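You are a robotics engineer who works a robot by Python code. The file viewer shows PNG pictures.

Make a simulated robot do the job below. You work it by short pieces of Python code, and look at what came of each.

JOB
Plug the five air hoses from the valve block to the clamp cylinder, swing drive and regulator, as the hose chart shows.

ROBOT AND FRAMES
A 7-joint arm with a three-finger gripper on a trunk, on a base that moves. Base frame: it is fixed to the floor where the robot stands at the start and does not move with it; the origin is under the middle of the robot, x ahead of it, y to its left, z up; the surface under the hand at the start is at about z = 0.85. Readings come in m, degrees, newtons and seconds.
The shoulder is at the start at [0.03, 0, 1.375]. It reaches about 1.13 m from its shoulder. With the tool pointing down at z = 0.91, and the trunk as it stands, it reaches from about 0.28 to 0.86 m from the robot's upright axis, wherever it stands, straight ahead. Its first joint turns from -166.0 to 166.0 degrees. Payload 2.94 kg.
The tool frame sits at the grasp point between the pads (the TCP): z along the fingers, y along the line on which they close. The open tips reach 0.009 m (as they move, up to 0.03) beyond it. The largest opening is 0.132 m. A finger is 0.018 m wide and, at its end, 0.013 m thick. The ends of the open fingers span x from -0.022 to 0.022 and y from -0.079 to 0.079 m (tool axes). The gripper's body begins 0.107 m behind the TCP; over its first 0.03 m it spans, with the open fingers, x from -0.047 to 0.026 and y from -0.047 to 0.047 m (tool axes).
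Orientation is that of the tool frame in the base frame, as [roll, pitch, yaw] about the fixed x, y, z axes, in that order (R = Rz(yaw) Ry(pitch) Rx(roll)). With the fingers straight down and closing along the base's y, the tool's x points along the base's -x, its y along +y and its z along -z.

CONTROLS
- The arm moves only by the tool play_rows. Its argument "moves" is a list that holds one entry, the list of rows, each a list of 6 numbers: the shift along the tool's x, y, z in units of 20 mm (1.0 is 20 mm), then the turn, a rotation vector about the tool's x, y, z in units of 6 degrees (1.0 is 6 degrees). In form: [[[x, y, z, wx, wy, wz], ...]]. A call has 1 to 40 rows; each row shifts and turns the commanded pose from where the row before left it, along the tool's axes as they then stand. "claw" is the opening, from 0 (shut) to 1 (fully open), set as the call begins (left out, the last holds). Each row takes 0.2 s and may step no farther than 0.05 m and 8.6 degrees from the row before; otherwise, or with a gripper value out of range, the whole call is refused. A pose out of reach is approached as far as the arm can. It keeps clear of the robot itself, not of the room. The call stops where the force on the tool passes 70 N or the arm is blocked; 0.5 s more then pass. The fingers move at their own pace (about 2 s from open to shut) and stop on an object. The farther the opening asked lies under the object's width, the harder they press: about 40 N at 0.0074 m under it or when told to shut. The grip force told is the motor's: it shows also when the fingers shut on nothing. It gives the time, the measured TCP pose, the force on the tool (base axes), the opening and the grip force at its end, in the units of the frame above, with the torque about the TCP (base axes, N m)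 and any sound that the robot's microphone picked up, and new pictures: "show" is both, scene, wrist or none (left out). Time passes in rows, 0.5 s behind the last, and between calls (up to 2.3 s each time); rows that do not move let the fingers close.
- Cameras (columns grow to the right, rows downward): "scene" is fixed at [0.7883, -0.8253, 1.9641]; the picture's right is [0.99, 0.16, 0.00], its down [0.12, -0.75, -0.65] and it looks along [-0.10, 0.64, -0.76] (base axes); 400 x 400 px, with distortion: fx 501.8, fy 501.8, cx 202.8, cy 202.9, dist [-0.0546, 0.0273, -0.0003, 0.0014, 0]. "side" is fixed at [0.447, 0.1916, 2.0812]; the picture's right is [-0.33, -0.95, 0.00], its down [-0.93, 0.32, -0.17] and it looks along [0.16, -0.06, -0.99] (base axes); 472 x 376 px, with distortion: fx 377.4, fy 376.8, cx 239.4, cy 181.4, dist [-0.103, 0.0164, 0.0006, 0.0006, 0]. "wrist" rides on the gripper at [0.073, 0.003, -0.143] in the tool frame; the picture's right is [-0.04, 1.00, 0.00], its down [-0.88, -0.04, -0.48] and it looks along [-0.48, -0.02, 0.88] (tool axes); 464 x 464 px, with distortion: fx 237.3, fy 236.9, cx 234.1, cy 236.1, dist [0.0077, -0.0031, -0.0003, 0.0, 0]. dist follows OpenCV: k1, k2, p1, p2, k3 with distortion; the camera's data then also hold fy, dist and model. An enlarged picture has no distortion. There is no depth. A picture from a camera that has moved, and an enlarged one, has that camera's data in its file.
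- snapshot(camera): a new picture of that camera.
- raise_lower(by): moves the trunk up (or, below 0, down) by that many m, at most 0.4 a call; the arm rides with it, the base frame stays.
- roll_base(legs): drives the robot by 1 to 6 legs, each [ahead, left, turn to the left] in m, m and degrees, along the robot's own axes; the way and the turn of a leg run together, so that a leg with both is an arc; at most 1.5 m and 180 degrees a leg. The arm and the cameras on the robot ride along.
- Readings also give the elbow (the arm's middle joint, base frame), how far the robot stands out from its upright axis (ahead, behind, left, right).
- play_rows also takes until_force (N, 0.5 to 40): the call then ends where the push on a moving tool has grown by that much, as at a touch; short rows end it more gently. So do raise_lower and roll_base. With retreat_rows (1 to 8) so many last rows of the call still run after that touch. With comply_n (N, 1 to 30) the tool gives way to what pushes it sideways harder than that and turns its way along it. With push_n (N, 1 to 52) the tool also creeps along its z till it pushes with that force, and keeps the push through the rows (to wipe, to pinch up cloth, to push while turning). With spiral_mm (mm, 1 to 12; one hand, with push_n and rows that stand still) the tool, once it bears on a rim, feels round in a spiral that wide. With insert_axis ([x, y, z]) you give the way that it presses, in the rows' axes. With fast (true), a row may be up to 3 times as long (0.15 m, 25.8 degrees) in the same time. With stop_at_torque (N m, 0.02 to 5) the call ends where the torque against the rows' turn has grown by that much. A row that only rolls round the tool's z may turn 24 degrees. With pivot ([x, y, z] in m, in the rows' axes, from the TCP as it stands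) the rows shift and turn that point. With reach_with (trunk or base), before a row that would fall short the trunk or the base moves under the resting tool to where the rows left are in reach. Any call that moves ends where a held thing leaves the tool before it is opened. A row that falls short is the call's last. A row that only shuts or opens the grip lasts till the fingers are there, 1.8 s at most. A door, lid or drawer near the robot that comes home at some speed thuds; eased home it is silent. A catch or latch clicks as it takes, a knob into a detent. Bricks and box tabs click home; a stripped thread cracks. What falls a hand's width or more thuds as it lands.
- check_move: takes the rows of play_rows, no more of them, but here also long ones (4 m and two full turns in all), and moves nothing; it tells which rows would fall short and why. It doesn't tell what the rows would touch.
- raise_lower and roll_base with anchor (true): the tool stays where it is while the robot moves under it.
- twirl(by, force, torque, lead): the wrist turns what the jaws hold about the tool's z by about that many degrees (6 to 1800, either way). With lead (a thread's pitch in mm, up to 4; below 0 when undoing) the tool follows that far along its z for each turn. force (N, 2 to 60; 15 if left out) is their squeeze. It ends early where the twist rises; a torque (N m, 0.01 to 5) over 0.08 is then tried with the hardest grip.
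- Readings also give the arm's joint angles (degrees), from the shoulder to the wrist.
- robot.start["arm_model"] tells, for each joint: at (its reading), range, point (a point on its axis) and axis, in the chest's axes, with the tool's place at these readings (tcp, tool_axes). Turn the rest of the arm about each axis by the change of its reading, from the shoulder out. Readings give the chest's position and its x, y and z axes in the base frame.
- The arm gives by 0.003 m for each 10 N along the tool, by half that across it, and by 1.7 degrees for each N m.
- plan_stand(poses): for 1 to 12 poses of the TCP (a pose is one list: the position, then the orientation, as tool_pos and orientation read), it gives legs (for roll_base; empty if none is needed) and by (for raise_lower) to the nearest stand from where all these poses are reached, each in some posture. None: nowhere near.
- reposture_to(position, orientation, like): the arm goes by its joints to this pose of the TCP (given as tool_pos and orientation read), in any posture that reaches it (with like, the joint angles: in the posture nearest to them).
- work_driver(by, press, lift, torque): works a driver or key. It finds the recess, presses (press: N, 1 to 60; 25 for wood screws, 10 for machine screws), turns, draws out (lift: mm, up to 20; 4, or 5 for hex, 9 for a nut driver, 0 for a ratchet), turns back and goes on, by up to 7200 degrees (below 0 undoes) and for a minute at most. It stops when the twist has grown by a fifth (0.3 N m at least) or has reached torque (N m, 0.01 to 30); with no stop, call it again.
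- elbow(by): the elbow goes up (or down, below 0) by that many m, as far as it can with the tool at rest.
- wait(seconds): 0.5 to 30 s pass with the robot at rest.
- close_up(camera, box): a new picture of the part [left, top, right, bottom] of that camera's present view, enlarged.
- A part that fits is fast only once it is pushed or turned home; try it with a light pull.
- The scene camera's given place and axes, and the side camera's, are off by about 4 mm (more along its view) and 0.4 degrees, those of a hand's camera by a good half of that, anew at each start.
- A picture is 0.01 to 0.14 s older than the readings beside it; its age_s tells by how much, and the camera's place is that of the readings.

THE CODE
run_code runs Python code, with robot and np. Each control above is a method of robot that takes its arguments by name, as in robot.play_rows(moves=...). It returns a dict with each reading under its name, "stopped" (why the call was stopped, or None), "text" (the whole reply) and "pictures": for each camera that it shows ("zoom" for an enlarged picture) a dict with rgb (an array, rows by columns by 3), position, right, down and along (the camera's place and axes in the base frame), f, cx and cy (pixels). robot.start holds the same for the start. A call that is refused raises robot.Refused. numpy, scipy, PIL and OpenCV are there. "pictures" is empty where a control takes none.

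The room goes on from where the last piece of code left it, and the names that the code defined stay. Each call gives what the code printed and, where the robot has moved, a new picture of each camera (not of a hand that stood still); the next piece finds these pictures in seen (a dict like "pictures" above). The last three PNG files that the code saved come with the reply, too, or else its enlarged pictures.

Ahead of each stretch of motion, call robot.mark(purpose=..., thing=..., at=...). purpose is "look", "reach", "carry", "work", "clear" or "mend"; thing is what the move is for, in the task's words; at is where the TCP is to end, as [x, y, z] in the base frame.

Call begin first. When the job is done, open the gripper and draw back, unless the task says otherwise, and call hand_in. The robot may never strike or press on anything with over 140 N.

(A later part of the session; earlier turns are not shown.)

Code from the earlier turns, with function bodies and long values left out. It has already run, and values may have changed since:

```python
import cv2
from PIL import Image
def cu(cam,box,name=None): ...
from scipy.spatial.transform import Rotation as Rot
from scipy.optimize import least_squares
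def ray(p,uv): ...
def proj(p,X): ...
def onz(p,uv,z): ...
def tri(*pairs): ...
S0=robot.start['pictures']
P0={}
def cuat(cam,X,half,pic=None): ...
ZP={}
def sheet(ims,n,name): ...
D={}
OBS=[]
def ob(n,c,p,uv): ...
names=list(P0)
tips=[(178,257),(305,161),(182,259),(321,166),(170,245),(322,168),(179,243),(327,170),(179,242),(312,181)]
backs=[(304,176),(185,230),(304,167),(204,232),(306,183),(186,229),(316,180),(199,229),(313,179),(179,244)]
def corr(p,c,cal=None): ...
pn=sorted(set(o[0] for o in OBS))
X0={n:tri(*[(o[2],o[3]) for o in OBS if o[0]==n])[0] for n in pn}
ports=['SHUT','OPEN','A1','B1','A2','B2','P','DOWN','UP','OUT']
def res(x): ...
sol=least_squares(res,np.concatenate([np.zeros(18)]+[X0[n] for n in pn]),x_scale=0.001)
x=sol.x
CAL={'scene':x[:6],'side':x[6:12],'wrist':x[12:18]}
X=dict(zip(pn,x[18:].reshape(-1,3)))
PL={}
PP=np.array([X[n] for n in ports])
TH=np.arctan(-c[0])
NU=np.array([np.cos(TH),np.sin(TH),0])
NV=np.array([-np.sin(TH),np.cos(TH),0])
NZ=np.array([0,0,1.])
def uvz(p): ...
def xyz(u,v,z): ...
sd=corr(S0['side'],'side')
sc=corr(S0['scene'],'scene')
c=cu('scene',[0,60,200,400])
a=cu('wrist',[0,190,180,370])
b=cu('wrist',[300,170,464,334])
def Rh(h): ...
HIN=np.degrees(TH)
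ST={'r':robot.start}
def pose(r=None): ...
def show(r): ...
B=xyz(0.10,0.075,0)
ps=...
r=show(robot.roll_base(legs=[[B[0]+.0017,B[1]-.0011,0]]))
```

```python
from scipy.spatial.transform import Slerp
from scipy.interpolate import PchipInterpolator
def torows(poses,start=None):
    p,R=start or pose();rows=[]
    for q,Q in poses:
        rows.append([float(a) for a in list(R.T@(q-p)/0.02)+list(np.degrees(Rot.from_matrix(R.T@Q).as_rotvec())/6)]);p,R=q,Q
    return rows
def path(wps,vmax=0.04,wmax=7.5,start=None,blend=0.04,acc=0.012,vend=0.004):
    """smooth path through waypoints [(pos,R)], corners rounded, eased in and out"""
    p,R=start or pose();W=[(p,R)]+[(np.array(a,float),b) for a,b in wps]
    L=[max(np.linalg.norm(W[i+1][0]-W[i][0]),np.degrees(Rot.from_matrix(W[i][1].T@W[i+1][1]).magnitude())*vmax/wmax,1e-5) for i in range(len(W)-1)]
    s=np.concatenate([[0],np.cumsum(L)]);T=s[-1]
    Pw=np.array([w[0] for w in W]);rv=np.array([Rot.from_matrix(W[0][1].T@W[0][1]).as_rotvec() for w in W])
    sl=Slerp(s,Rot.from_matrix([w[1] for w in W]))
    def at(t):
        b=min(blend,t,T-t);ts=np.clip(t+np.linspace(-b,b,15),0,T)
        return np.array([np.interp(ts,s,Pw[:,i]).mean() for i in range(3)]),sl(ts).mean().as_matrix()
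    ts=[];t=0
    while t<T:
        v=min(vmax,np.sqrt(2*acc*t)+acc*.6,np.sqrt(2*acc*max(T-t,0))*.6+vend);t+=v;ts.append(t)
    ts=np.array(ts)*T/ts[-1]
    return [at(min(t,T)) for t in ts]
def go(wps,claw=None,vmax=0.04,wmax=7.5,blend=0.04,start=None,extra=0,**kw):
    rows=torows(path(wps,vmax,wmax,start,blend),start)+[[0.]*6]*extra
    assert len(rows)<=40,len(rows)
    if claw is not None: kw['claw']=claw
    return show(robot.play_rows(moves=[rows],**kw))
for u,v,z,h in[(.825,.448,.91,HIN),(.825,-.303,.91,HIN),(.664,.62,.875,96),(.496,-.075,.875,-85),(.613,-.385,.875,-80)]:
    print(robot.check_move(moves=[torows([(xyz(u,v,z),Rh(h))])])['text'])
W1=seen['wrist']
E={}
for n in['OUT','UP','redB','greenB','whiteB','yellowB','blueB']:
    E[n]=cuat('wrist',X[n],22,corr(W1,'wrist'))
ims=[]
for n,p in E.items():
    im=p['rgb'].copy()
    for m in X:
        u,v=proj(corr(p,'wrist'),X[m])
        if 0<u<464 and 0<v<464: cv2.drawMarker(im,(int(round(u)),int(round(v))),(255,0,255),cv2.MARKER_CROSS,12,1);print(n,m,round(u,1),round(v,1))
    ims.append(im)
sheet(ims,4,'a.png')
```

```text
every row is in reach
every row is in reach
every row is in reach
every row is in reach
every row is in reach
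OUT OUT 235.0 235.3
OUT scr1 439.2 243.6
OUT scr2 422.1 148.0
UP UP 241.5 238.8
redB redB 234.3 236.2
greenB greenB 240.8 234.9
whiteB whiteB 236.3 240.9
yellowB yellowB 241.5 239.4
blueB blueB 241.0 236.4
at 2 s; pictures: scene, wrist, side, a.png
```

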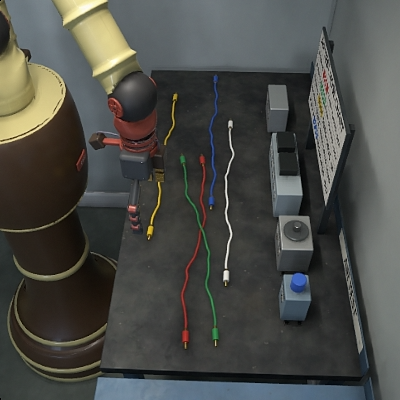

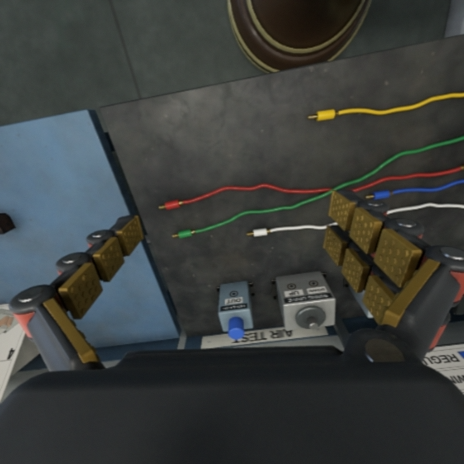

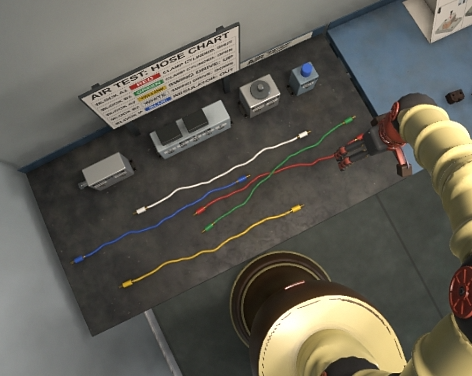

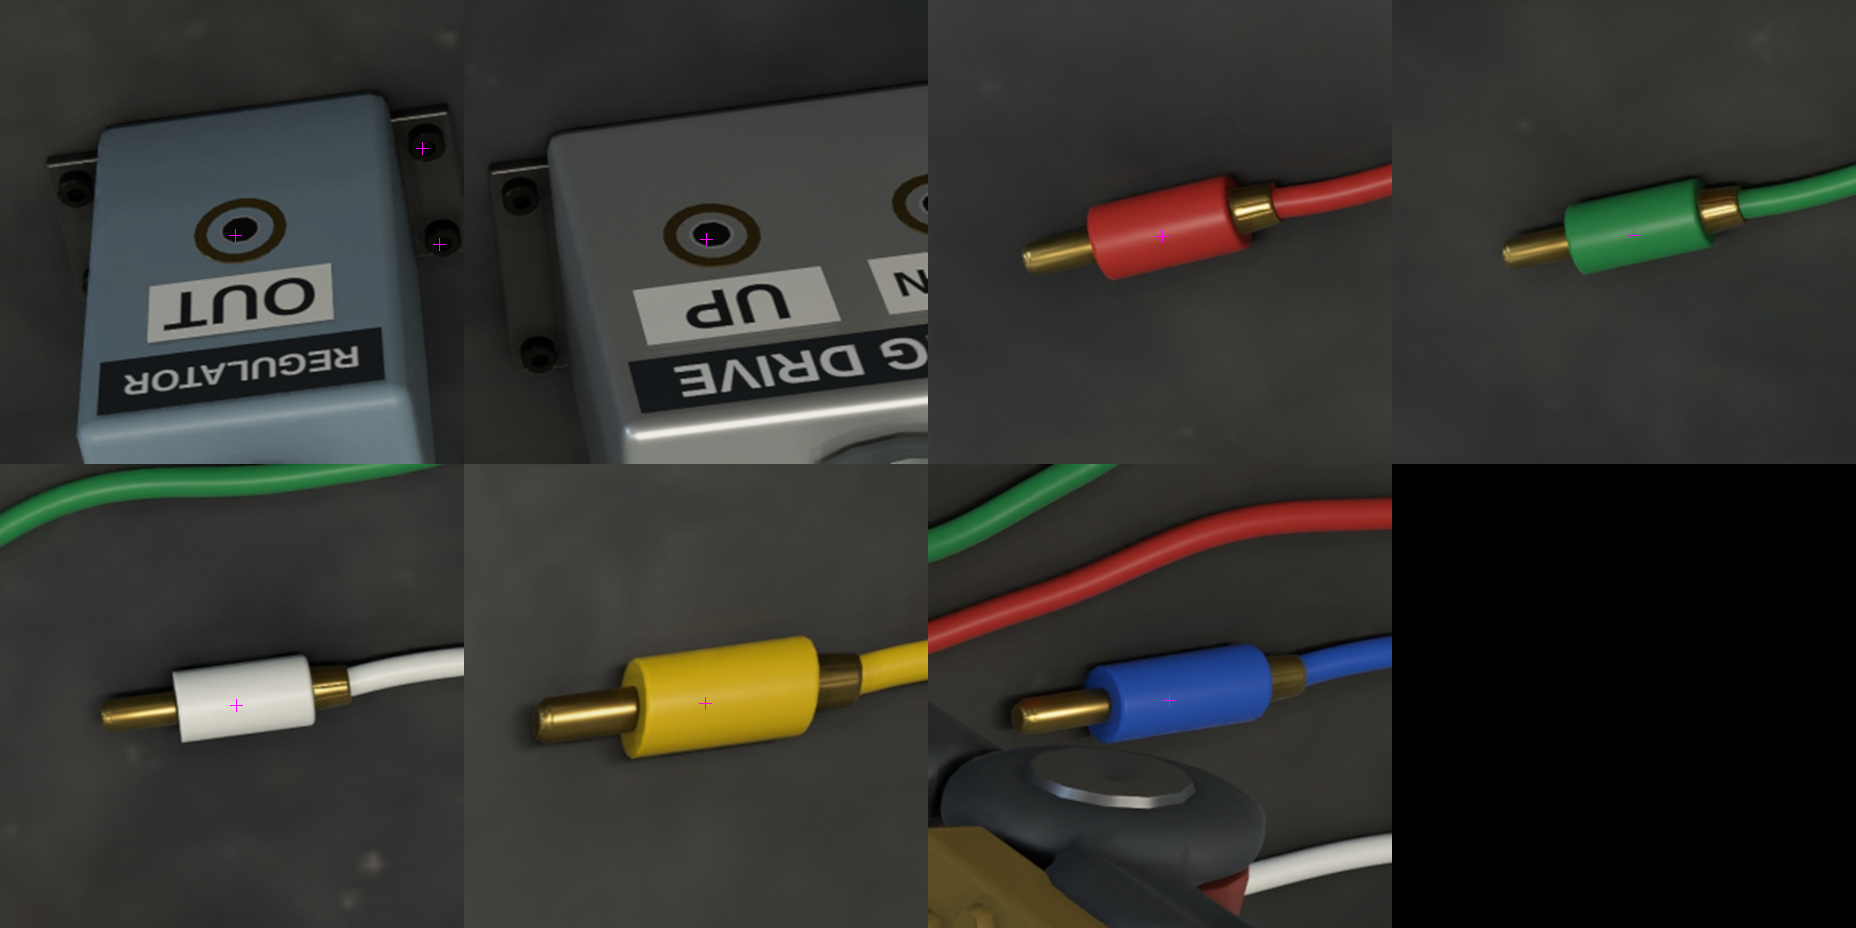

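```python
for n,k,uv in [('OUT','OUT',(240,230)),('scr2','OUT',(427,142)),('scr1','OUT',(443,238)),('UP','UP',(248,234)),('redB','redB',(241,228)),('greenB','greenB',(248,226)),('whiteB','whiteB',(244,234)),('yellowB','yellowB',(257,233)),('blueB','blueB',(252,229))]: ob(n,'wrist',E[k],uv)
def vkey(p): return tuple(np.round(p['position'],4))
def projq(p,Xp):
    d=Xp-p['position'];z=d@p['along'];return np.array([p['cx']+p['f']*(d@p['right'])/z,p['cy']+p['f']*(d@p['down'])/z])
def bundle(verbose=True,extra=None):
    global CAL,X,VIEW
    pn=sorted(set(o[0] for o in OBS));vs=sorted(set(vkey(o[2]) for o in OBS if o[1]=='wrist'))
    nv=len(vs)
    def unpack(x):
        return {'scene':x[:6],'side':x[6:12],'wrist':x[12:18]},dict(zip(vs,x[18:18+6*nv].reshape(-1,6))),dict(zip(pn,x[18+6*nv:].reshape(-1,3)))
    AA=[]
    for n,c,p,uv in OBS:
        A=np.stack([p['right'],p['down'],p['along']],1);U,_,Vt=np.linalg.svd(A);AA.append(U@Vt)
    AA=np.array(AA);PO=np.array([o[2]['position'] for o in OBS]);FF=np.array([o[2]['f'] for o in OBS]);CC=np.array([[o[2]['cx'],o[2]['cy']] for o in OBS]);UV=np.array([o[3] for o in OBS])
    def res(x):
        cal,vw,XX=unpack(x)
        cs=np.array([cal[c]+(vw[vkey(p)] if c=='wrist' else 0) for n,c,p,uv in OBS]);Xs=np.array([XX[o[0]] for o in OBS])
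        d=np.einsum('nji,nj->ni',AA,Xs-PO)-cs[:,:3];d=Rot.from_rotvec(cs[:,3:]).inv().apply(d)
        sig=np.maximum(1.5,0.00015*FF/d[:,2])
        r=list(((CC+FF[:,None]*d[:,:2]/d[:,2:]-UV)/sig[:,None]).ravel())
        for c,s in(('scene',1),('side',1),('wrist',.6)):
            r+=list(cal[c][:3]/(np.array([.003,.003,.005])*s))+list(cal[c][3:]/(np.radians(.3)*s))
        for v in vs: r+=list(vw[v][:3]/0.0003)+list(vw[v][3:]/np.radians(0.07))
        zs=np.array([XX[k][2] for k in names]);r+=list((zs-zs.mean())/0.0004)
        if extra: r+=list(extra(XX))
        return np.array(r)
    x0=np.concatenate([CAL['scene'],CAL['side'],CAL['wrist'],np.zeros(6*nv)]+[X[n] if n in X else tri(*[(o[2],o[3]) for o in OBS if o[0]==n])[0] for n in pn])
    sol=least_squares(res,x0,x_scale=0.001,loss='soft_l1',f_scale=2)
    CAL,VIEW,X=unpack(sol.x)
    if verbose:
        print('cost',sol.cost,'n',len(sol.fun),'max',np.abs(sol.fun).max())
        for c in CAL: print(c,CAL[c][:3],np.degrees(CAL[c][3:]))
        for n in ports+names: print(n,uvz(X[n]))
        e=sol.fun[:2*len(OBS)].reshape(-1,2)
        for o,a in zip(OBS,e):
            if np.abs(a).max()>2.5: print('big',o[0],o[1],a)
bundle()
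def hd(h): return np.array([np.cos(np.radians(h)),np.sin(np.radians(h)),0])
HP={k:np.degrees(np.arctan2(PL[k][1][1],PL[k][1][0])) for k in names}
g=X['whiteA']-0.009*hd(HP['whiteA']);g[2]=0.875
robot.mark(purpose='reach',thing='white hose, left plug',at=list(g))
r=go([(g+[0,0,.045],Rh(HP['whiteA']))],claw=0.24,vmax=0.047)
```

```text
cost 15.6766505677052 n 168 max 1.6867541310220606
scene [-0.0012 -0.0002  0.0006] [-0.1029 -0.2922 -0.073 ]
side [-0.0021  0.0016 -0.0002] [-0.0078 -0.1558  0.2291]
wrist [-0.0009  0.0007  0.0008] [ 0.1076  0.0417 -0.1501]
SHUT [0.8407 0.4507 0.8861]
OPEN [0.8409 0.3798 0.8872]
A1 [0.8414 0.2034 0.886 ]
B1 [0.841  0.1583 0.8857]
A2 [0.8412 0.1121 0.886 ]
B2 [0.8414 0.0672 0.8862]
P [0.8414 0.0218 0.8867]
DOWN [ 0.8413 -0.1145  0.8877]
UP [ 0.8409 -0.1648  0.8886]
OUT [ 0.8413 -0.3012  0.8888]
redA [0.6305 0.2027 0.8518]
redB [ 0.6128 -0.392   0.8516]
greenA [0.5692 0.2016 0.8517]
greenB [ 0.6835 -0.3837  0.8515]
yellowA [0.5217 0.5159 0.8514]
yellowB [ 0.4961 -0.0801  0.8514]
whiteA [0.7178 0.3778 0.8517]
whiteB [ 0.7078 -0.2194  0.8515]
blueA [0.6629 0.6306 0.8515]
blueB [0.6629 0.034  0.8515]
t 6.9 stopped None uvz [0.7158 0.3685 0.924 ] ori [180.0, -0.2, -84.3] F(uvz) [ 0.4 -0.1 -0.6] M [0.01, 0.0, 0.01] w 0.0321 ff 0.0
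    ["joints allow a turn about the tool's z of: [230.0, -110.0]"]
at 7 s; pictures: scene, wrist, side
```

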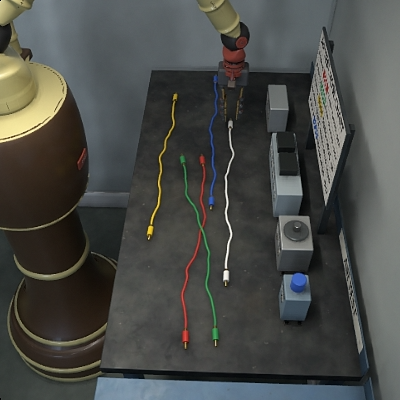

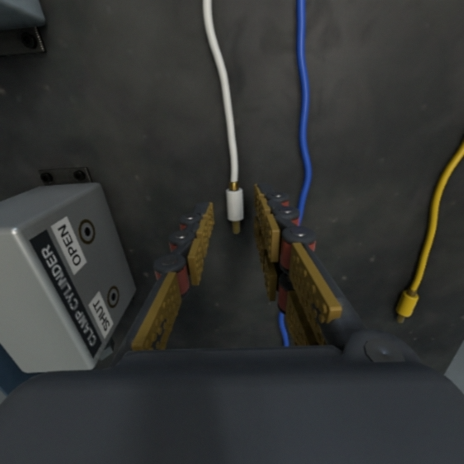

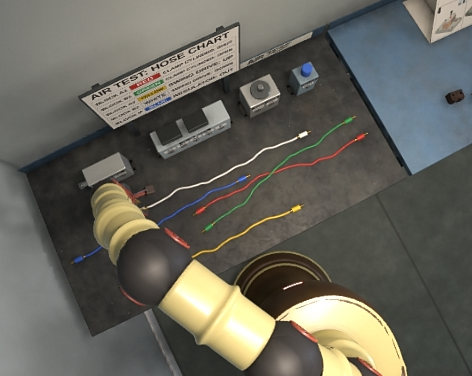

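```python
print(r['text'])
W2=seen['wrist'];F={}
F['pl']=cu('wrist',[195,170,275,250]);F['open']=cu('wrist',[62,207,112,257]);F['shut']=cu('wrist',[88,272,138,322]);F['ye']=cu('wrist',[382,280,432,330])
F['fing']=cu('wrist',[150,170,330,350])
F['sc']=cu('scene',[205,80,260,135])
sheet([F[k]['rgb'] for k in F],3,'a.png')
for k in F:
    p=corr(F[k],'scene' if k=='sc' else 'wrist')
    for m in X:
        u,v=proj(p,X[m])
        if 0<u<464 and 0<v<464: print(k,m,round(u,1),round(v,1))
```

```text
t: 6.9
tool_pos: [0.6638, 0.4556, 0.924]
orientation: [180.0, -0.2, -84.3]
wrist_force: [0.4, -0.1, -0.6]
moment: [0.01, 0.0, 0.01]
grip_width: 0.0321
finger_force: 0.0
joint angles: [-34.3, 49.8, 27.2, 72.1, -0.3, 30.6, -61.1]
elbow: [0.4528, 0.3124, 1.53]
joints allow a turn about the tool's z of: [230.0, -110.0]
trunk travel left (down, up): [-0.439, 0.101]
robot x, y, heading: [0.0926, 0.0832, 0.3]
stands out: [0.636, 0.283, 0.432, 0.27]
chest position: [0.1007, 0.0917, 1.3728]
chest axes: [[1.0, 0.0011, -0.0053], [-0.0012, 1.0, -0.0042], [0.0053, 0.0042, 1.0]]
pl whiteA 207.7 213.7
open OPEN 213.9 243.7
shut SHUT 221.3 222.6
ye yellowA 184.2 222.6
fing whiteA 208.3 95.0
sc OPEN 456.9 265.7
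sc SHUT 449.1 169.5
sc whiteA 183.8 322.3
at 7 s; pictures: a.png
```

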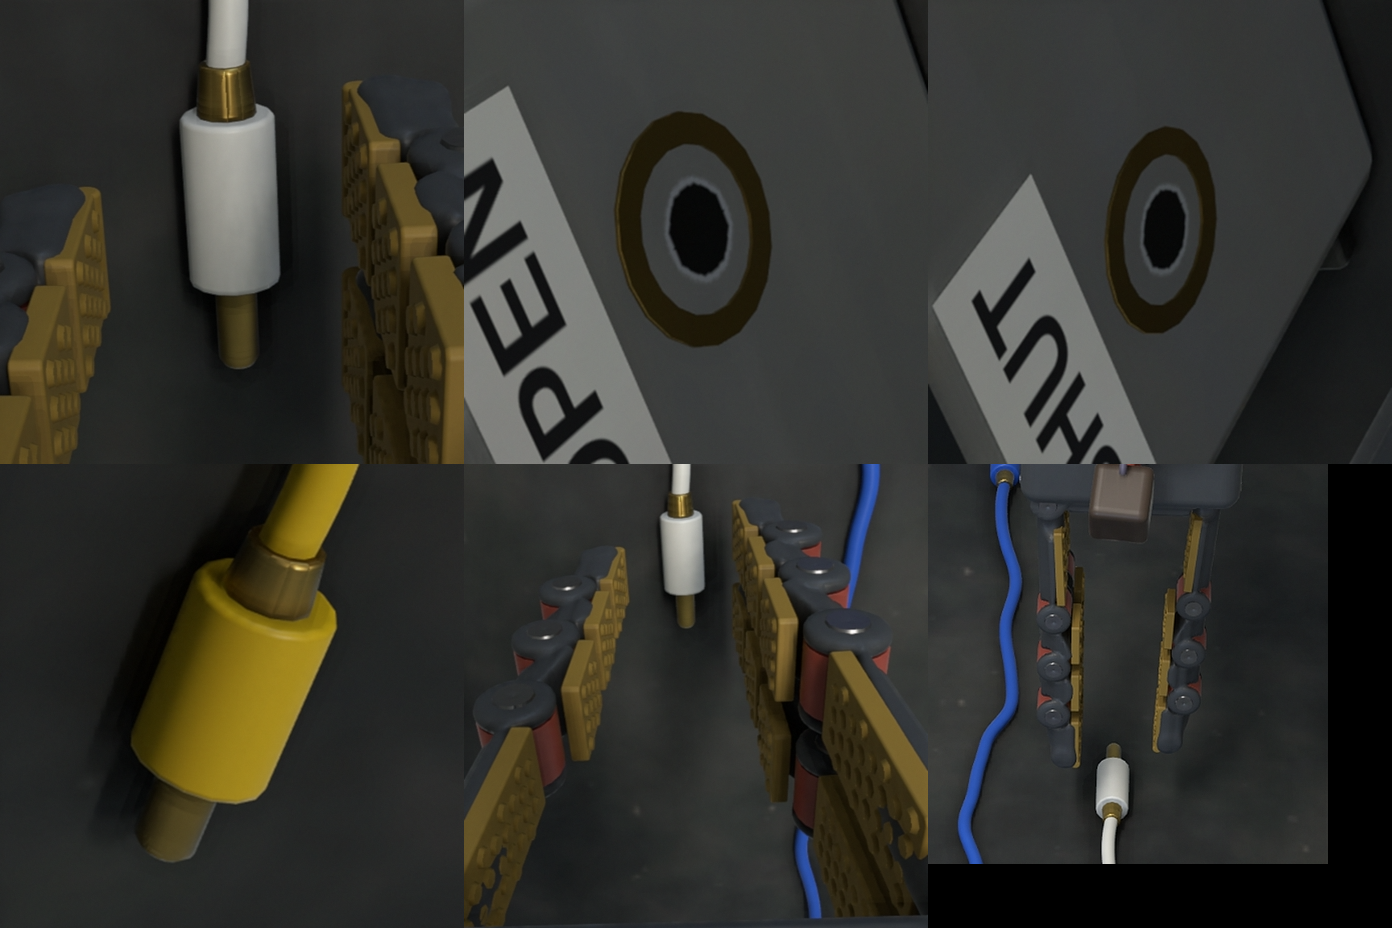

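```python
for n,k,uv in [('whiteA','pl',(231,199)),('OPEN','open',(234,229)),('SHUT','shut',(236,229)),('yellowA','ye',(232,217))]: ob(n,'wrist',F[k],uv)
bundle()
for v in VIEW: print(v,VIEW[v][:3],np.degrees(VIEW[v][3:]))
def wc(p):
    return corr(p,'wrist',{'wrist':CAL['wrist']+VIEW.get(vkey(p),0)})
def intool(P,r=None):
    p,R=pose(r);return R.T@(P-p)
def ony(p,uv,y,r=None):
    pp,R=pose(r);o,d=ray(p,uv);o=R.T@(o-pp);d=R.T@d;return o+d*(y-o[1])/d[1]
def onzt(p,uv,z,r=None):
    pp,R=pose(r);o,d=ray(p,uv);o=R.T@(o-pp);d=R.T@d;return o+d*(z-o[2])/d[2]
q=wc(F['pl']);s=corr(F['sc'],'scene')
print('plug in tool',intool(X['whiteA']))
for nm,uv in[('thumb rear tip',(101,188)),('thumb front tip',(110,312)),('rear finger rear',(343,82)),('rear finger front',(342,215)),('front f rear',(341,272)),('front f front',(342,395))]:
    print(nm,onzt(q,uv,0.03),onzt(q,uv,0.027))
print(intool(tri((q,(101,188)),(s,(226,287)))[0]),intool(tri((q,(343,82)),(s,(153,302)))[0]))
```

```text
cost 20.210363064222044 n 182 max 1.8972645254907547
scene [-0.0028 -0.0009  0.0041] [-0.0785 -0.3267 -0.1551]
side [0.     0.0013 0.0021] [-0.0497 -0.1236  0.1528]
wrist [-0.0019  0.0007 -0.0006] [ 0.0988  0.0983 -0.1814]
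SHUT [0.8364 0.4464 0.8922]
OPEN [0.8369 0.3762 0.8915]
A1 [0.8377 0.2008 0.8902]
B1 [0.8373 0.1559 0.8899]
A2 [0.8376 0.11   0.8901]
B2 [0.8379 0.0654 0.8903]
P [0.838  0.0202 0.8908]
DOWN [ 0.8381 -0.1154  0.8918]
UP [ 0.8377 -0.1655  0.8926]
OUT [ 0.8383 -0.3011  0.8927]
redA [0.628  0.1999 0.856 ]
redB [ 0.6112 -0.3917  0.8557]
greenA [0.567  0.1987 0.8559]
greenB [ 0.6815 -0.3834  0.8556]
yellowA [0.5193 0.5112 0.8557]
yellowB [ 0.4947 -0.0817  0.8555]
whiteA [0.7145 0.3737 0.8559]
whiteB [ 0.7054 -0.2199  0.8557]
blueA [0.6596 0.6255 0.8557]
blueB [0.6605 0.032  0.8556]
(np.float64(0.3909), np.float64(-0.2645), np.float64(1.3213)) [ 0.0002  0.     -0.    ] [0.0427 0.0815 0.034 ]
(np.float64(0.4856), np.float64(-0.1757), np.float64(1.3212)) [-0.0002  0.     -0.0001] [-0.0488 -0.0534 -0.0938]
(np.float64(0.6652), np.float64(0.3815), np.float64(1.0659)) [-0.     -0.0001  0.0001] [ 0.0198 -0.0062  0.0206]
plug in tool [-0.0054  0.0015  0.068 ]
thumb rear tip [ 0.0113 -0.0151  0.03  ] [ 0.0124 -0.0148  0.027 ]
thumb front tip [-0.0068 -0.0154  0.03  ] [-0.0054 -0.0151  0.027 ]
rear finger rear [0.0243 0.0168 0.03  ] [0.0251 0.0166 0.027 ]
rear finger front [0.0062 0.0167 0.03  ] [0.0074 0.0165 0.027 ]
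front f rear [-0.0021  0.0166  0.03  ] [-0.0007  0.0164  0.027 ]
front f front [-0.0212  0.0167  0.03  ] [-0.0196  0.0165  0.027 ]
[ 0.0102 -0.016   0.0326] [0.024  0.0164 0.0313]
at 7 s; pictures: none, as the robot has not moved
```

```python
FOBS=[]
r2=ST['r'];w=r2['grip_width']/2
for uv,pt in[((101,188),(.009,-w)),((110,312),(-.009,-w)),((343,82),(.022,w)),((342,215),(.004,w)),((341,272),(-.004,w)),((342,395),(-.022,w))]: FOBS.append(('wrist',F['pl'],uv,pt,r2))
for uv,pt in[((230,287),(.009,-w)),((153,302),(.022,w))]: FOBS.append(('scene',F['sc'],uv,pt,r2))
def bundle(verbose=True):
    global CAL,X,VIEW,ZT
    pn=sorted(set(o[0] for o in OBS));vs=sorted(set(vkey(o[2]) for o in OBS if o[1]=='wrist'))
    nv=len(vs)
    def unpack(x):
        return {'scene':x[:6],'side':x[6:12],'wrist':x[12:18]},dict(zip(vs,x[18:18+6*nv].reshape(-1,6))),dict(zip(pn,x[18+6*nv:-1].reshape(-1,3))),x[-1]
    ALL=OBS+[(None,c,p,np.array(uv,float)) for c,p,uv,pt,rr in FOBS]
    AA=[]
    for n,c,p,uv in ALL:
        A=np.stack([p['right'],p['down'],p['along']],1);U,_,Vt=np.linalg.svd(A);AA.append(U@Vt)
    AA=np.array(AA);PO=np.array([o[2]['position'] for o in ALL]);FF=np.array([o[2]['f'] for o in ALL]);CC=np.array([[o[2]['cx'],o[2]['cy']] for o in ALL]);UV=np.array([o[3] for o in ALL])
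    FP=[pose(o[4]) for o in FOBS];KK=[vkey(o[2]) if(o[1]=='wrist' and o[0]) else None for o in ALL]
    def res(x):
        cal,vw,XX,zt=unpack(x)
        cs=np.array([cal[o[1]]+(vw[k] if k else 0) for o,k in zip(ALL,KK)]);Xs=np.array([XX[o[0]] for o in OBS]+[p+R@np.array([o[3][0],o[3][1],zt]) for o,(p,R) in zip(FOBS,FP)])
        d=np.einsum('nji,nj->ni',AA,Xs-PO)-cs[:,:3];d=Rot.from_rotvec(cs[:,3:]).inv().apply(d)
        sig=np.maximum(1.5,0.00015*FF/d[:,2]);sig[len(OBS):]=(0.0005*FF/d[:,2])[len(OBS):]
        r=list(((CC+FF[:,None]*d[:,:2]/d[:,2:]-UV)/sig[:,None]).ravel())
        for c,s in(('scene',1),('side',1),('wrist',.6)):
            r+=list(cal[c][:3]/(np.array([.003,.003,.005])*s))+list(cal[c][3:]/(np.radians(.3)*s))
        for v in vs: r+=list(vw[v][:3]/0.0004)+list(vw[v][3:]/np.radians(0.1))
        zs=np.array([XX[k][2] for k in names]);r+=list((zs-zs.mean())/0.0004)
        zs=np.array([XX[k][2] for k in ports[2:7]]);r+=list((zs-zs.mean())/0.0002)
        r+=[(XX['SHUT'][2]-XX['OPEN'][2])/.0002,(XX['UP'][2]-XX['DOWN'][2])/.0002,(zt-0.03)/0.0006]
        return np.array(r)
    x0=np.concatenate([CAL['scene'],CAL['side'],CAL['wrist'],np.zeros(6*nv)]+[X[n] if n in X else tri(*[(o[2],o[3]) for o in OBS if o[0]==n])[0] for n in pn]+[[0.03]])
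    sol=least_squares(res,x0,x_scale=0.001,loss='soft_l1',f_scale=2)
    CAL,VIEW,X,ZT=unpack(sol.x)
    if verbose:
        print('cost',sol.cost,'n',len(sol.fun),'max',np.abs(sol.fun).max(),'ztip',ZT)
        for c in CAL: print(c,CAL[c][:3],np.degrees(CAL[c][3:]))
        for n in ports+(names if verbose==True else []): print(n,uvz(X[n]))
        e=sol.fun[:2*len(ALL)].reshape(-1,2)
        for o,a in zip(ALL,e):
            if np.abs(a).max()>2.5: print('big',o[0],o[1],a)
bundle()
for v in VIEW: print(v,VIEW[v][:3],np.degrees(VIEW[v][3:]))
q=wc(F['pl']);print('plug in tool',intool(X['whiteA']))
z=intool(X['whiteA'])[2]
for nm,uv in[('rear L',(181,119)),('rear R',(274,116)),('front L',(190,278)),('front R',(279,275)),('tip',(239,360)),('ferr',(222,63))]: print(nm,onzt(q,uv,z))
```

```text
cost 31.35396820659928 n 206 max 3.6579026347940964 ztip 0.030159267516893355
scene [-0.0021 -0.0016  0.0034] [-0.037  -0.3433 -0.2928]
side [0.0003 0.0006 0.0001] [-0.0716 -0.1756  0.0496]
wrist [-0.003   0.0026 -0.0013] [ 0.1165  0.2568 -0.262 ]
SHUT [0.8359 0.4477 0.8937]
OPEN [0.8363 0.3773 0.8937]
A1 [0.8375 0.2019 0.8925]
B1 [0.8372 0.157  0.8924]
A2 [0.8376 0.1111 0.8924]
B2 [0.838  0.0665 0.8925]
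P [0.8383 0.0214 0.8925]
DOWN [ 0.8383 -0.1145  0.8942]
UP [ 0.8384 -0.1644  0.8943]
OUT [ 0.8391 -0.2999  0.8945]
redA [0.6279 0.2007 0.8579]
redB [ 0.6123 -0.391   0.8575]
greenA [0.5669 0.1994 0.8577]
greenB [ 0.6825 -0.3825  0.8574]
yellowA [0.5186 0.512  0.8575]
yellowB [ 0.4952 -0.0815  0.8574]
whiteA [0.7143 0.3748 0.8578]
whiteB [ 0.7061 -0.2191  0.8575]
blueA [0.6587 0.6266 0.8576]
blueB [0.6607 0.0328 0.8575]
big None wrist [-0.5467 -2.5787]
big None scene [-3.6579 -0.7148]
(np.float64(0.3909), np.float64(-0.2645), np.float64(1.3213)) [ 0.0002  0.0001 -0.    ] [0.0508 0.1133 0.0301]
(np.float64(0.4856), np.float64(-0.1757), np.float64(1.3212)) [-0.0001 -0.     -0.0003] [-0.0324 -0.0038 -0.1045]
(np.float64(0.6652), np.float64(0.3815), np.float64(1.0659)) [ 0.0003 -0.      0.0001] [0.0288 0.0702 0.0144]
plug in tool [-0.0065  0.0017  0.0662]
rear L [ 0.0073 -0.0058  0.0662]
rear R [0.0072 0.0088 0.0662]
front L [-0.02   -0.0057  0.0662]
front R [-0.0201  0.0091  0.0662]
tip [-0.0357  0.0019  0.0662]
ferr [0.0159 0.001  0.0662]
at 7 s; pictures: none, as the robot has not moved
```

```python
p,R=pose();pl=intool(X['whiteA'])
g=p+R@(pl-np.array([-0.0085,0,0.0245]))
robot.mark(purpose='reach',thing='white hose, left plug',at=list(g))
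r=go([(g,Rh(HP['whiteA']))],vmax=0.02)
G={}
G['pre']=cu('wrist',[195,170,275,250]);rpre=r
q=wc(G['pre']);print(intool(X['whiteA']),proj(q,X['whiteA']))
G['sc']=cu('scene',[210,100,250,140])
sheet([G[k]['rgb'] for k in G],3,'a.png')
```

```text
t 8.0 stopped None uvz [0.7124 0.3671 0.881 ] ori [179.8, 0.2, -83.8] F(uvz) [-0.1  0.   0.1] M [0.02, -0.01, 0.01] w 0.0321 ff 0.0
    ["joints allow a turn about the tool's z of: [230.0, -110.0]"]
[-0.0076 -0.0018  0.0233] [224.0184 305.867 ]
at 8 s; pictures: scene, wrist, side, a.png
```

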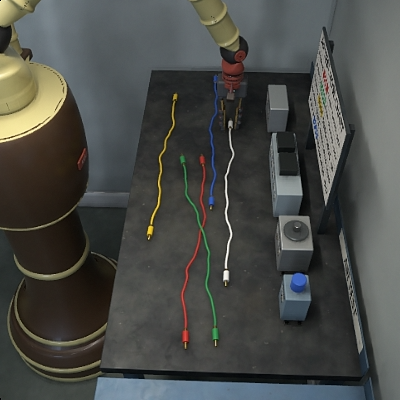

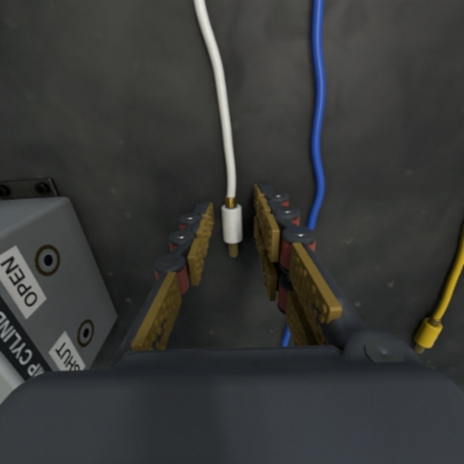

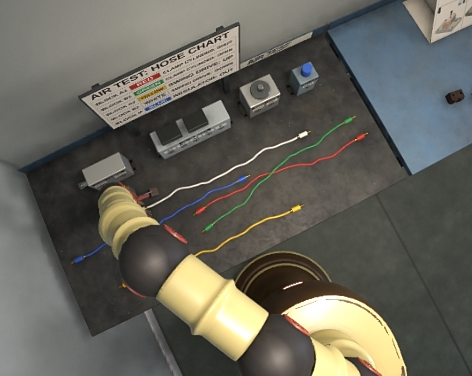

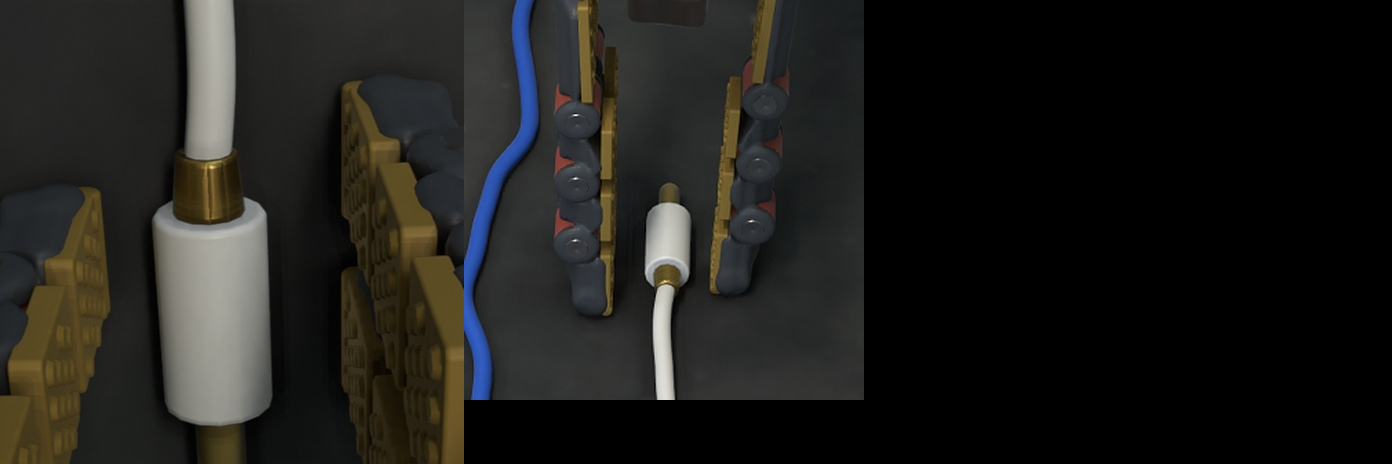

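```python
q=corr(G['pre'],'wrist');z=0.0235
pts=[onzt(q,uv,z) for uv in[(153,215),(267,212),(163,404),(271,402)]]
print(np.array(pts));c=np.mean(pts,0);print(c)
dx=c[0]+0.0085;dy=c[1]
robot.mark(purpose='reach',thing='white hose, left plug',at=list(g))
r=show(robot.play_rows(moves=[[[dx/.02/2,dy/.02/2,0,0,0,0]]*2+[[0]*6]*3],claw=0.0))
G['post']=cu('wrist',[195,180,275,260]);G['sc']=cu('scene',[210,100,250,140])
sheet([G[k]['rgb'] for k in ['post','sc']],2,'a.png')
```

```text
[[ 0.0058 -0.0106  0.0235]
 [ 0.0056  0.0043  0.0235]
 [-0.0227 -0.011   0.0235]
 [-0.0229  0.0042  0.0235]]
[-0.0085 -0.0033  0.0235]
t 9.0 stopped None uvz [0.7157 0.3674 0.8805] ori [179.8, 0.1, -83.8] F(uvz) [-0.4 -0.3 -0.8] M [0.01, 0.02, -0.02] w 0.0148 ff 29.5
    ['mean force: [0.1, -0.33, 0.16]', "joints allow a turn about the tool's z of: [230.0, -110.0]"]
at 9 s; pictures: scene, wrist, side, a.png
```

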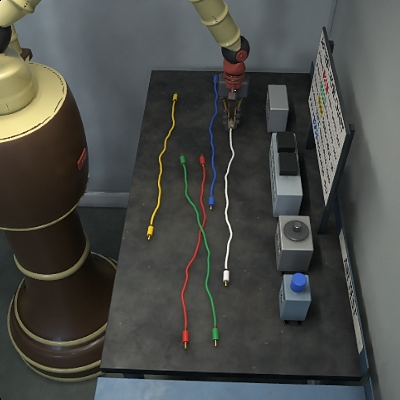

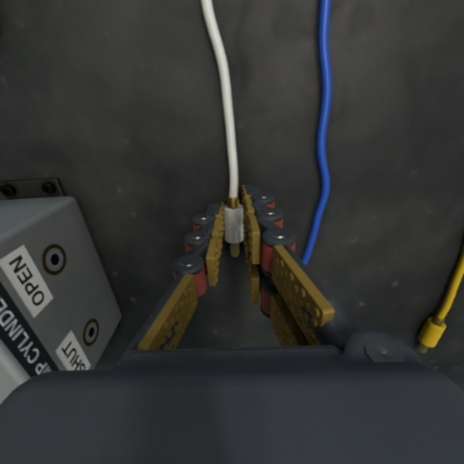

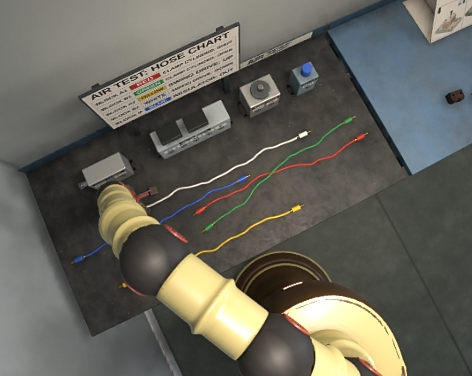

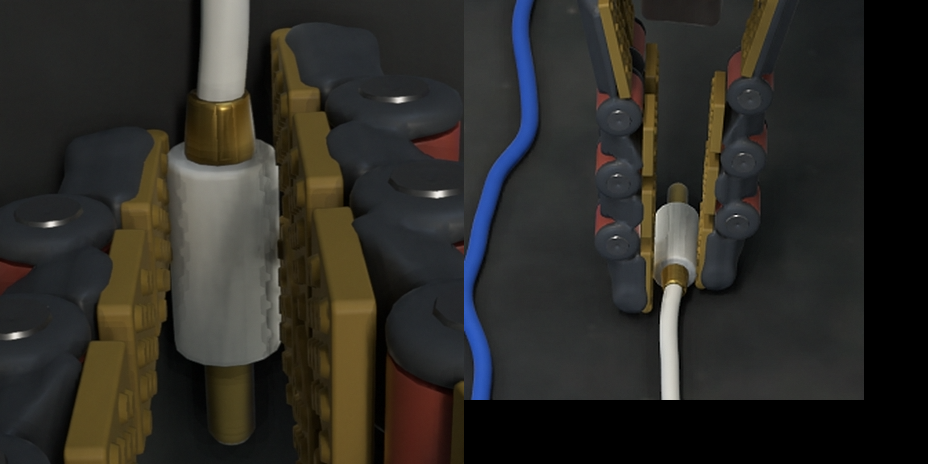

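```python
ZG=intool(X['whiteA'])[2];print(ZG)
q=corr(G['post'],'wrist')
print(np.array([onzt(q,uv,ZG) for uv in[(168,157),(277,155),(175,340),(281,338),(232,428)]]))
pu=uvz(X['B2']);tgt=xyz(pu[0]-0.048,pu[1],pu[2]+ZG)
robot.mark(purpose='carry',thing='white hose to valve block B2',at=list(tgt))
p,R=pose()
r=go([(p+[0,0,.04],Rh(93)),(xyz(.765,.19,.965),Rh(45))],vmax=0.03)
a=cu('scene',[140,90,320,270]);b=cu('side',[120,110,330,280]);sheet([a['rgb'],b['rgb']],2,'a.png')
```

```text
0.02275971688748511
[[ 0.0058 -0.0091  0.0228]
 [ 0.0056  0.0052  0.0228]
 [-0.0216 -0.0097  0.0228]
 [-0.0218  0.0052  0.0228]
 [-0.0365 -0.0022  0.0228]]
t 11.6 stopped None uvz [0.7665 0.1908 0.9651] ori [179.9, 0.0, -135.0] F(uvz) [-0.3  0.2  0.2] M [-0.01, 0.0, 0.01] w 0.0148 ff 39.7
    ["joints allow a turn about the tool's z of: [200.0, -140.0]"]
at 12 s; pictures: scene, wrist, side, a.png
```

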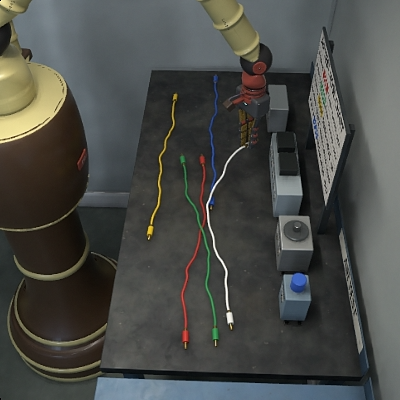

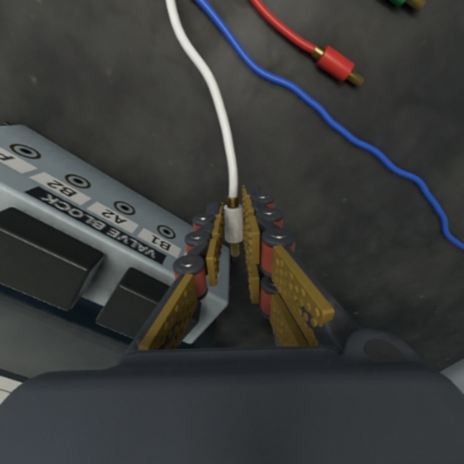

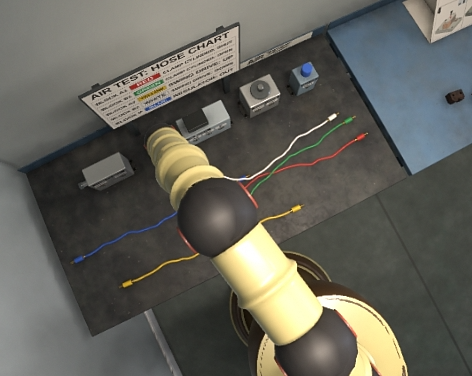

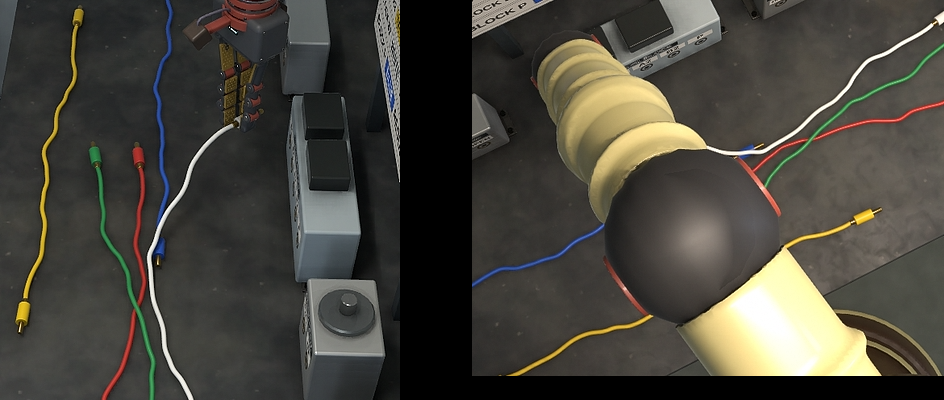

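```python
W3=seen['wrist'];H={}
for n in['P','B2','A2','B1']: H[n]=cuat('wrist',X[n],16,corr(W3,'wrist'))
sheet([H[k]['rgb'] for k in H],4,'b.png')
for n in H: print(n,proj(corr(H[n],'wrist'),X[n]))
r=go([(xyz(.772,.085,.945),Rh(35)),(tgt,Rh(HIN))],vmax=0.025,wmax=6)
def look(port,name='a.png'):
    Wn=ST['r']['pictures'].get('wrist') if ST['r']['pictures'] else None
    a=cu('wrist',[195,195,275,275]);b=cuat('scene',X[port]-0.015*NU,16,sc);c=cuat('side',X[port]-0.015*NU,16,sd)
    sheet([a['rgb'],b['rgb'],c['rgb']],3,name)
    print('pred',proj(corr(a,'wrist'),X[port]),proj(corr(b,'scene'),X[port]),proj(corr(c,'side'),X[port]))
    return a,b,c
LK=look('B2')
```

```text
P [233.1072 232.217 ]
B2 [242.9203 240.4158]
A2 [237.1278 239.7561]
B1 [238.1664 238.3705]
t 14.2 stopped None uvz [0.7886 0.0656 0.9158] ori [-179.9, 0.1, -172.7] F(uvz) [-0.2  0.  -0.5] M [0.01, 0.0, 0.0] w 0.0148 ff 40.1
    ["joints allow a turn about the tool's z of: [170.0, -170.0]"]
pred [257.5276 415.0988] [290.3685 233.7038] [221.9559 140.4699]
at 14 s; pictures: scene, wrist, side, b.png, a.png
```

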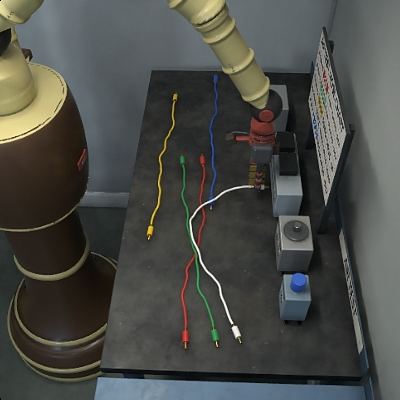

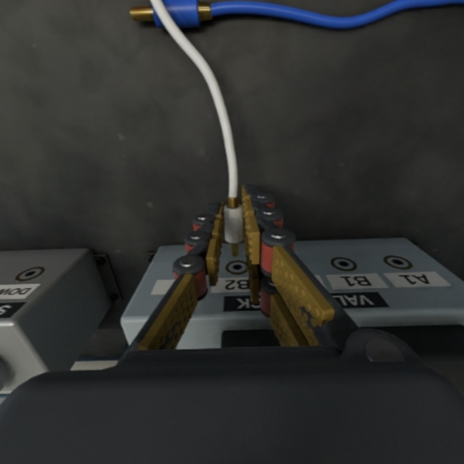

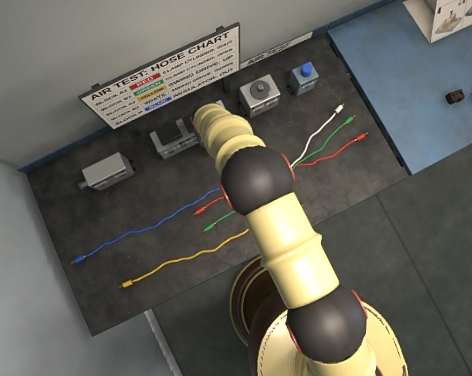

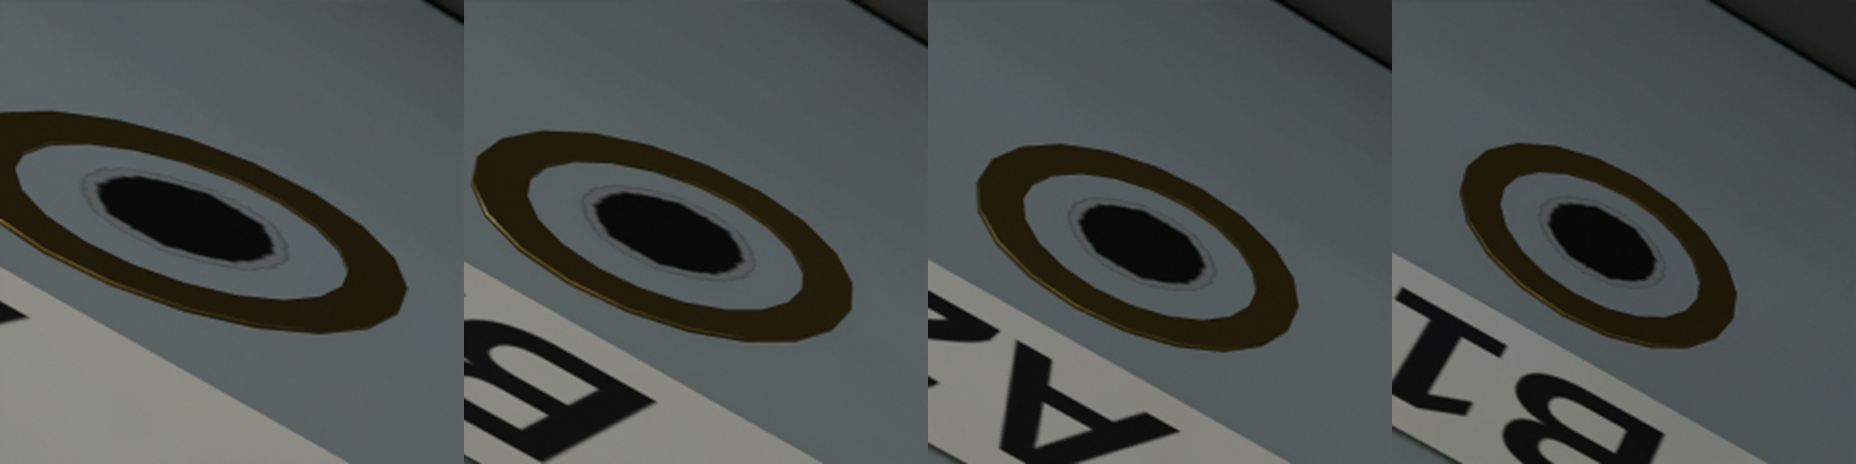

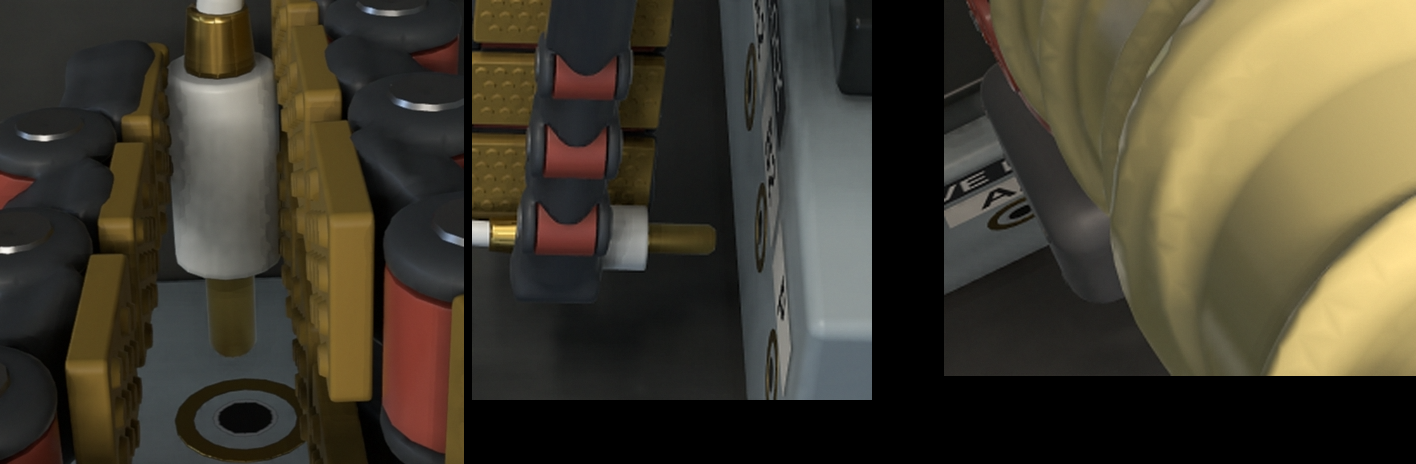

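```python
for n,uv in[('P',(185,219)),('B2',(204,233)),('A2',(214,244)),('B1',(211,242))]: ob(n,'wrist',H[n],uv)
ob('B2','wrist',LK[0],(245,417))
J={}
Wn=seen['wrist']
for n in['A1','B1','DOWN']: J[n]=cuat('wrist',X[n],22,corr(Wn,'wrist'))
J['s']=cuat('scene',X['B2']-0.015*NU,8,sc)
def grid(im,step=50):
    im=im.copy()
    for a in range(0,im.shape[1],step):
        cv2.line(im,(a,0),(a,6),(0,255,255),1);cv2.putText(im,str(a),(a+1,16),0,.35,(0,255,255),1)
    for a in range(step,im.shape[0],step):
        cv2.line(im,(0,a),(6,a),(0,255,255),1);cv2.putText(im,str(a),(8,a+4),0,.35,(0,255,255),1)
    return im
sheet([J[k]['rgb'] for k in J],2,'a.png')
Image.fromarray(grid(cv2.resize(cv2.convertScaleAbs(J['s']['rgb'],alpha=1.8),None,fx=2,fy=2))).save('b.png')
```

```text
at 14 s; pictures: a.png, b.png
```

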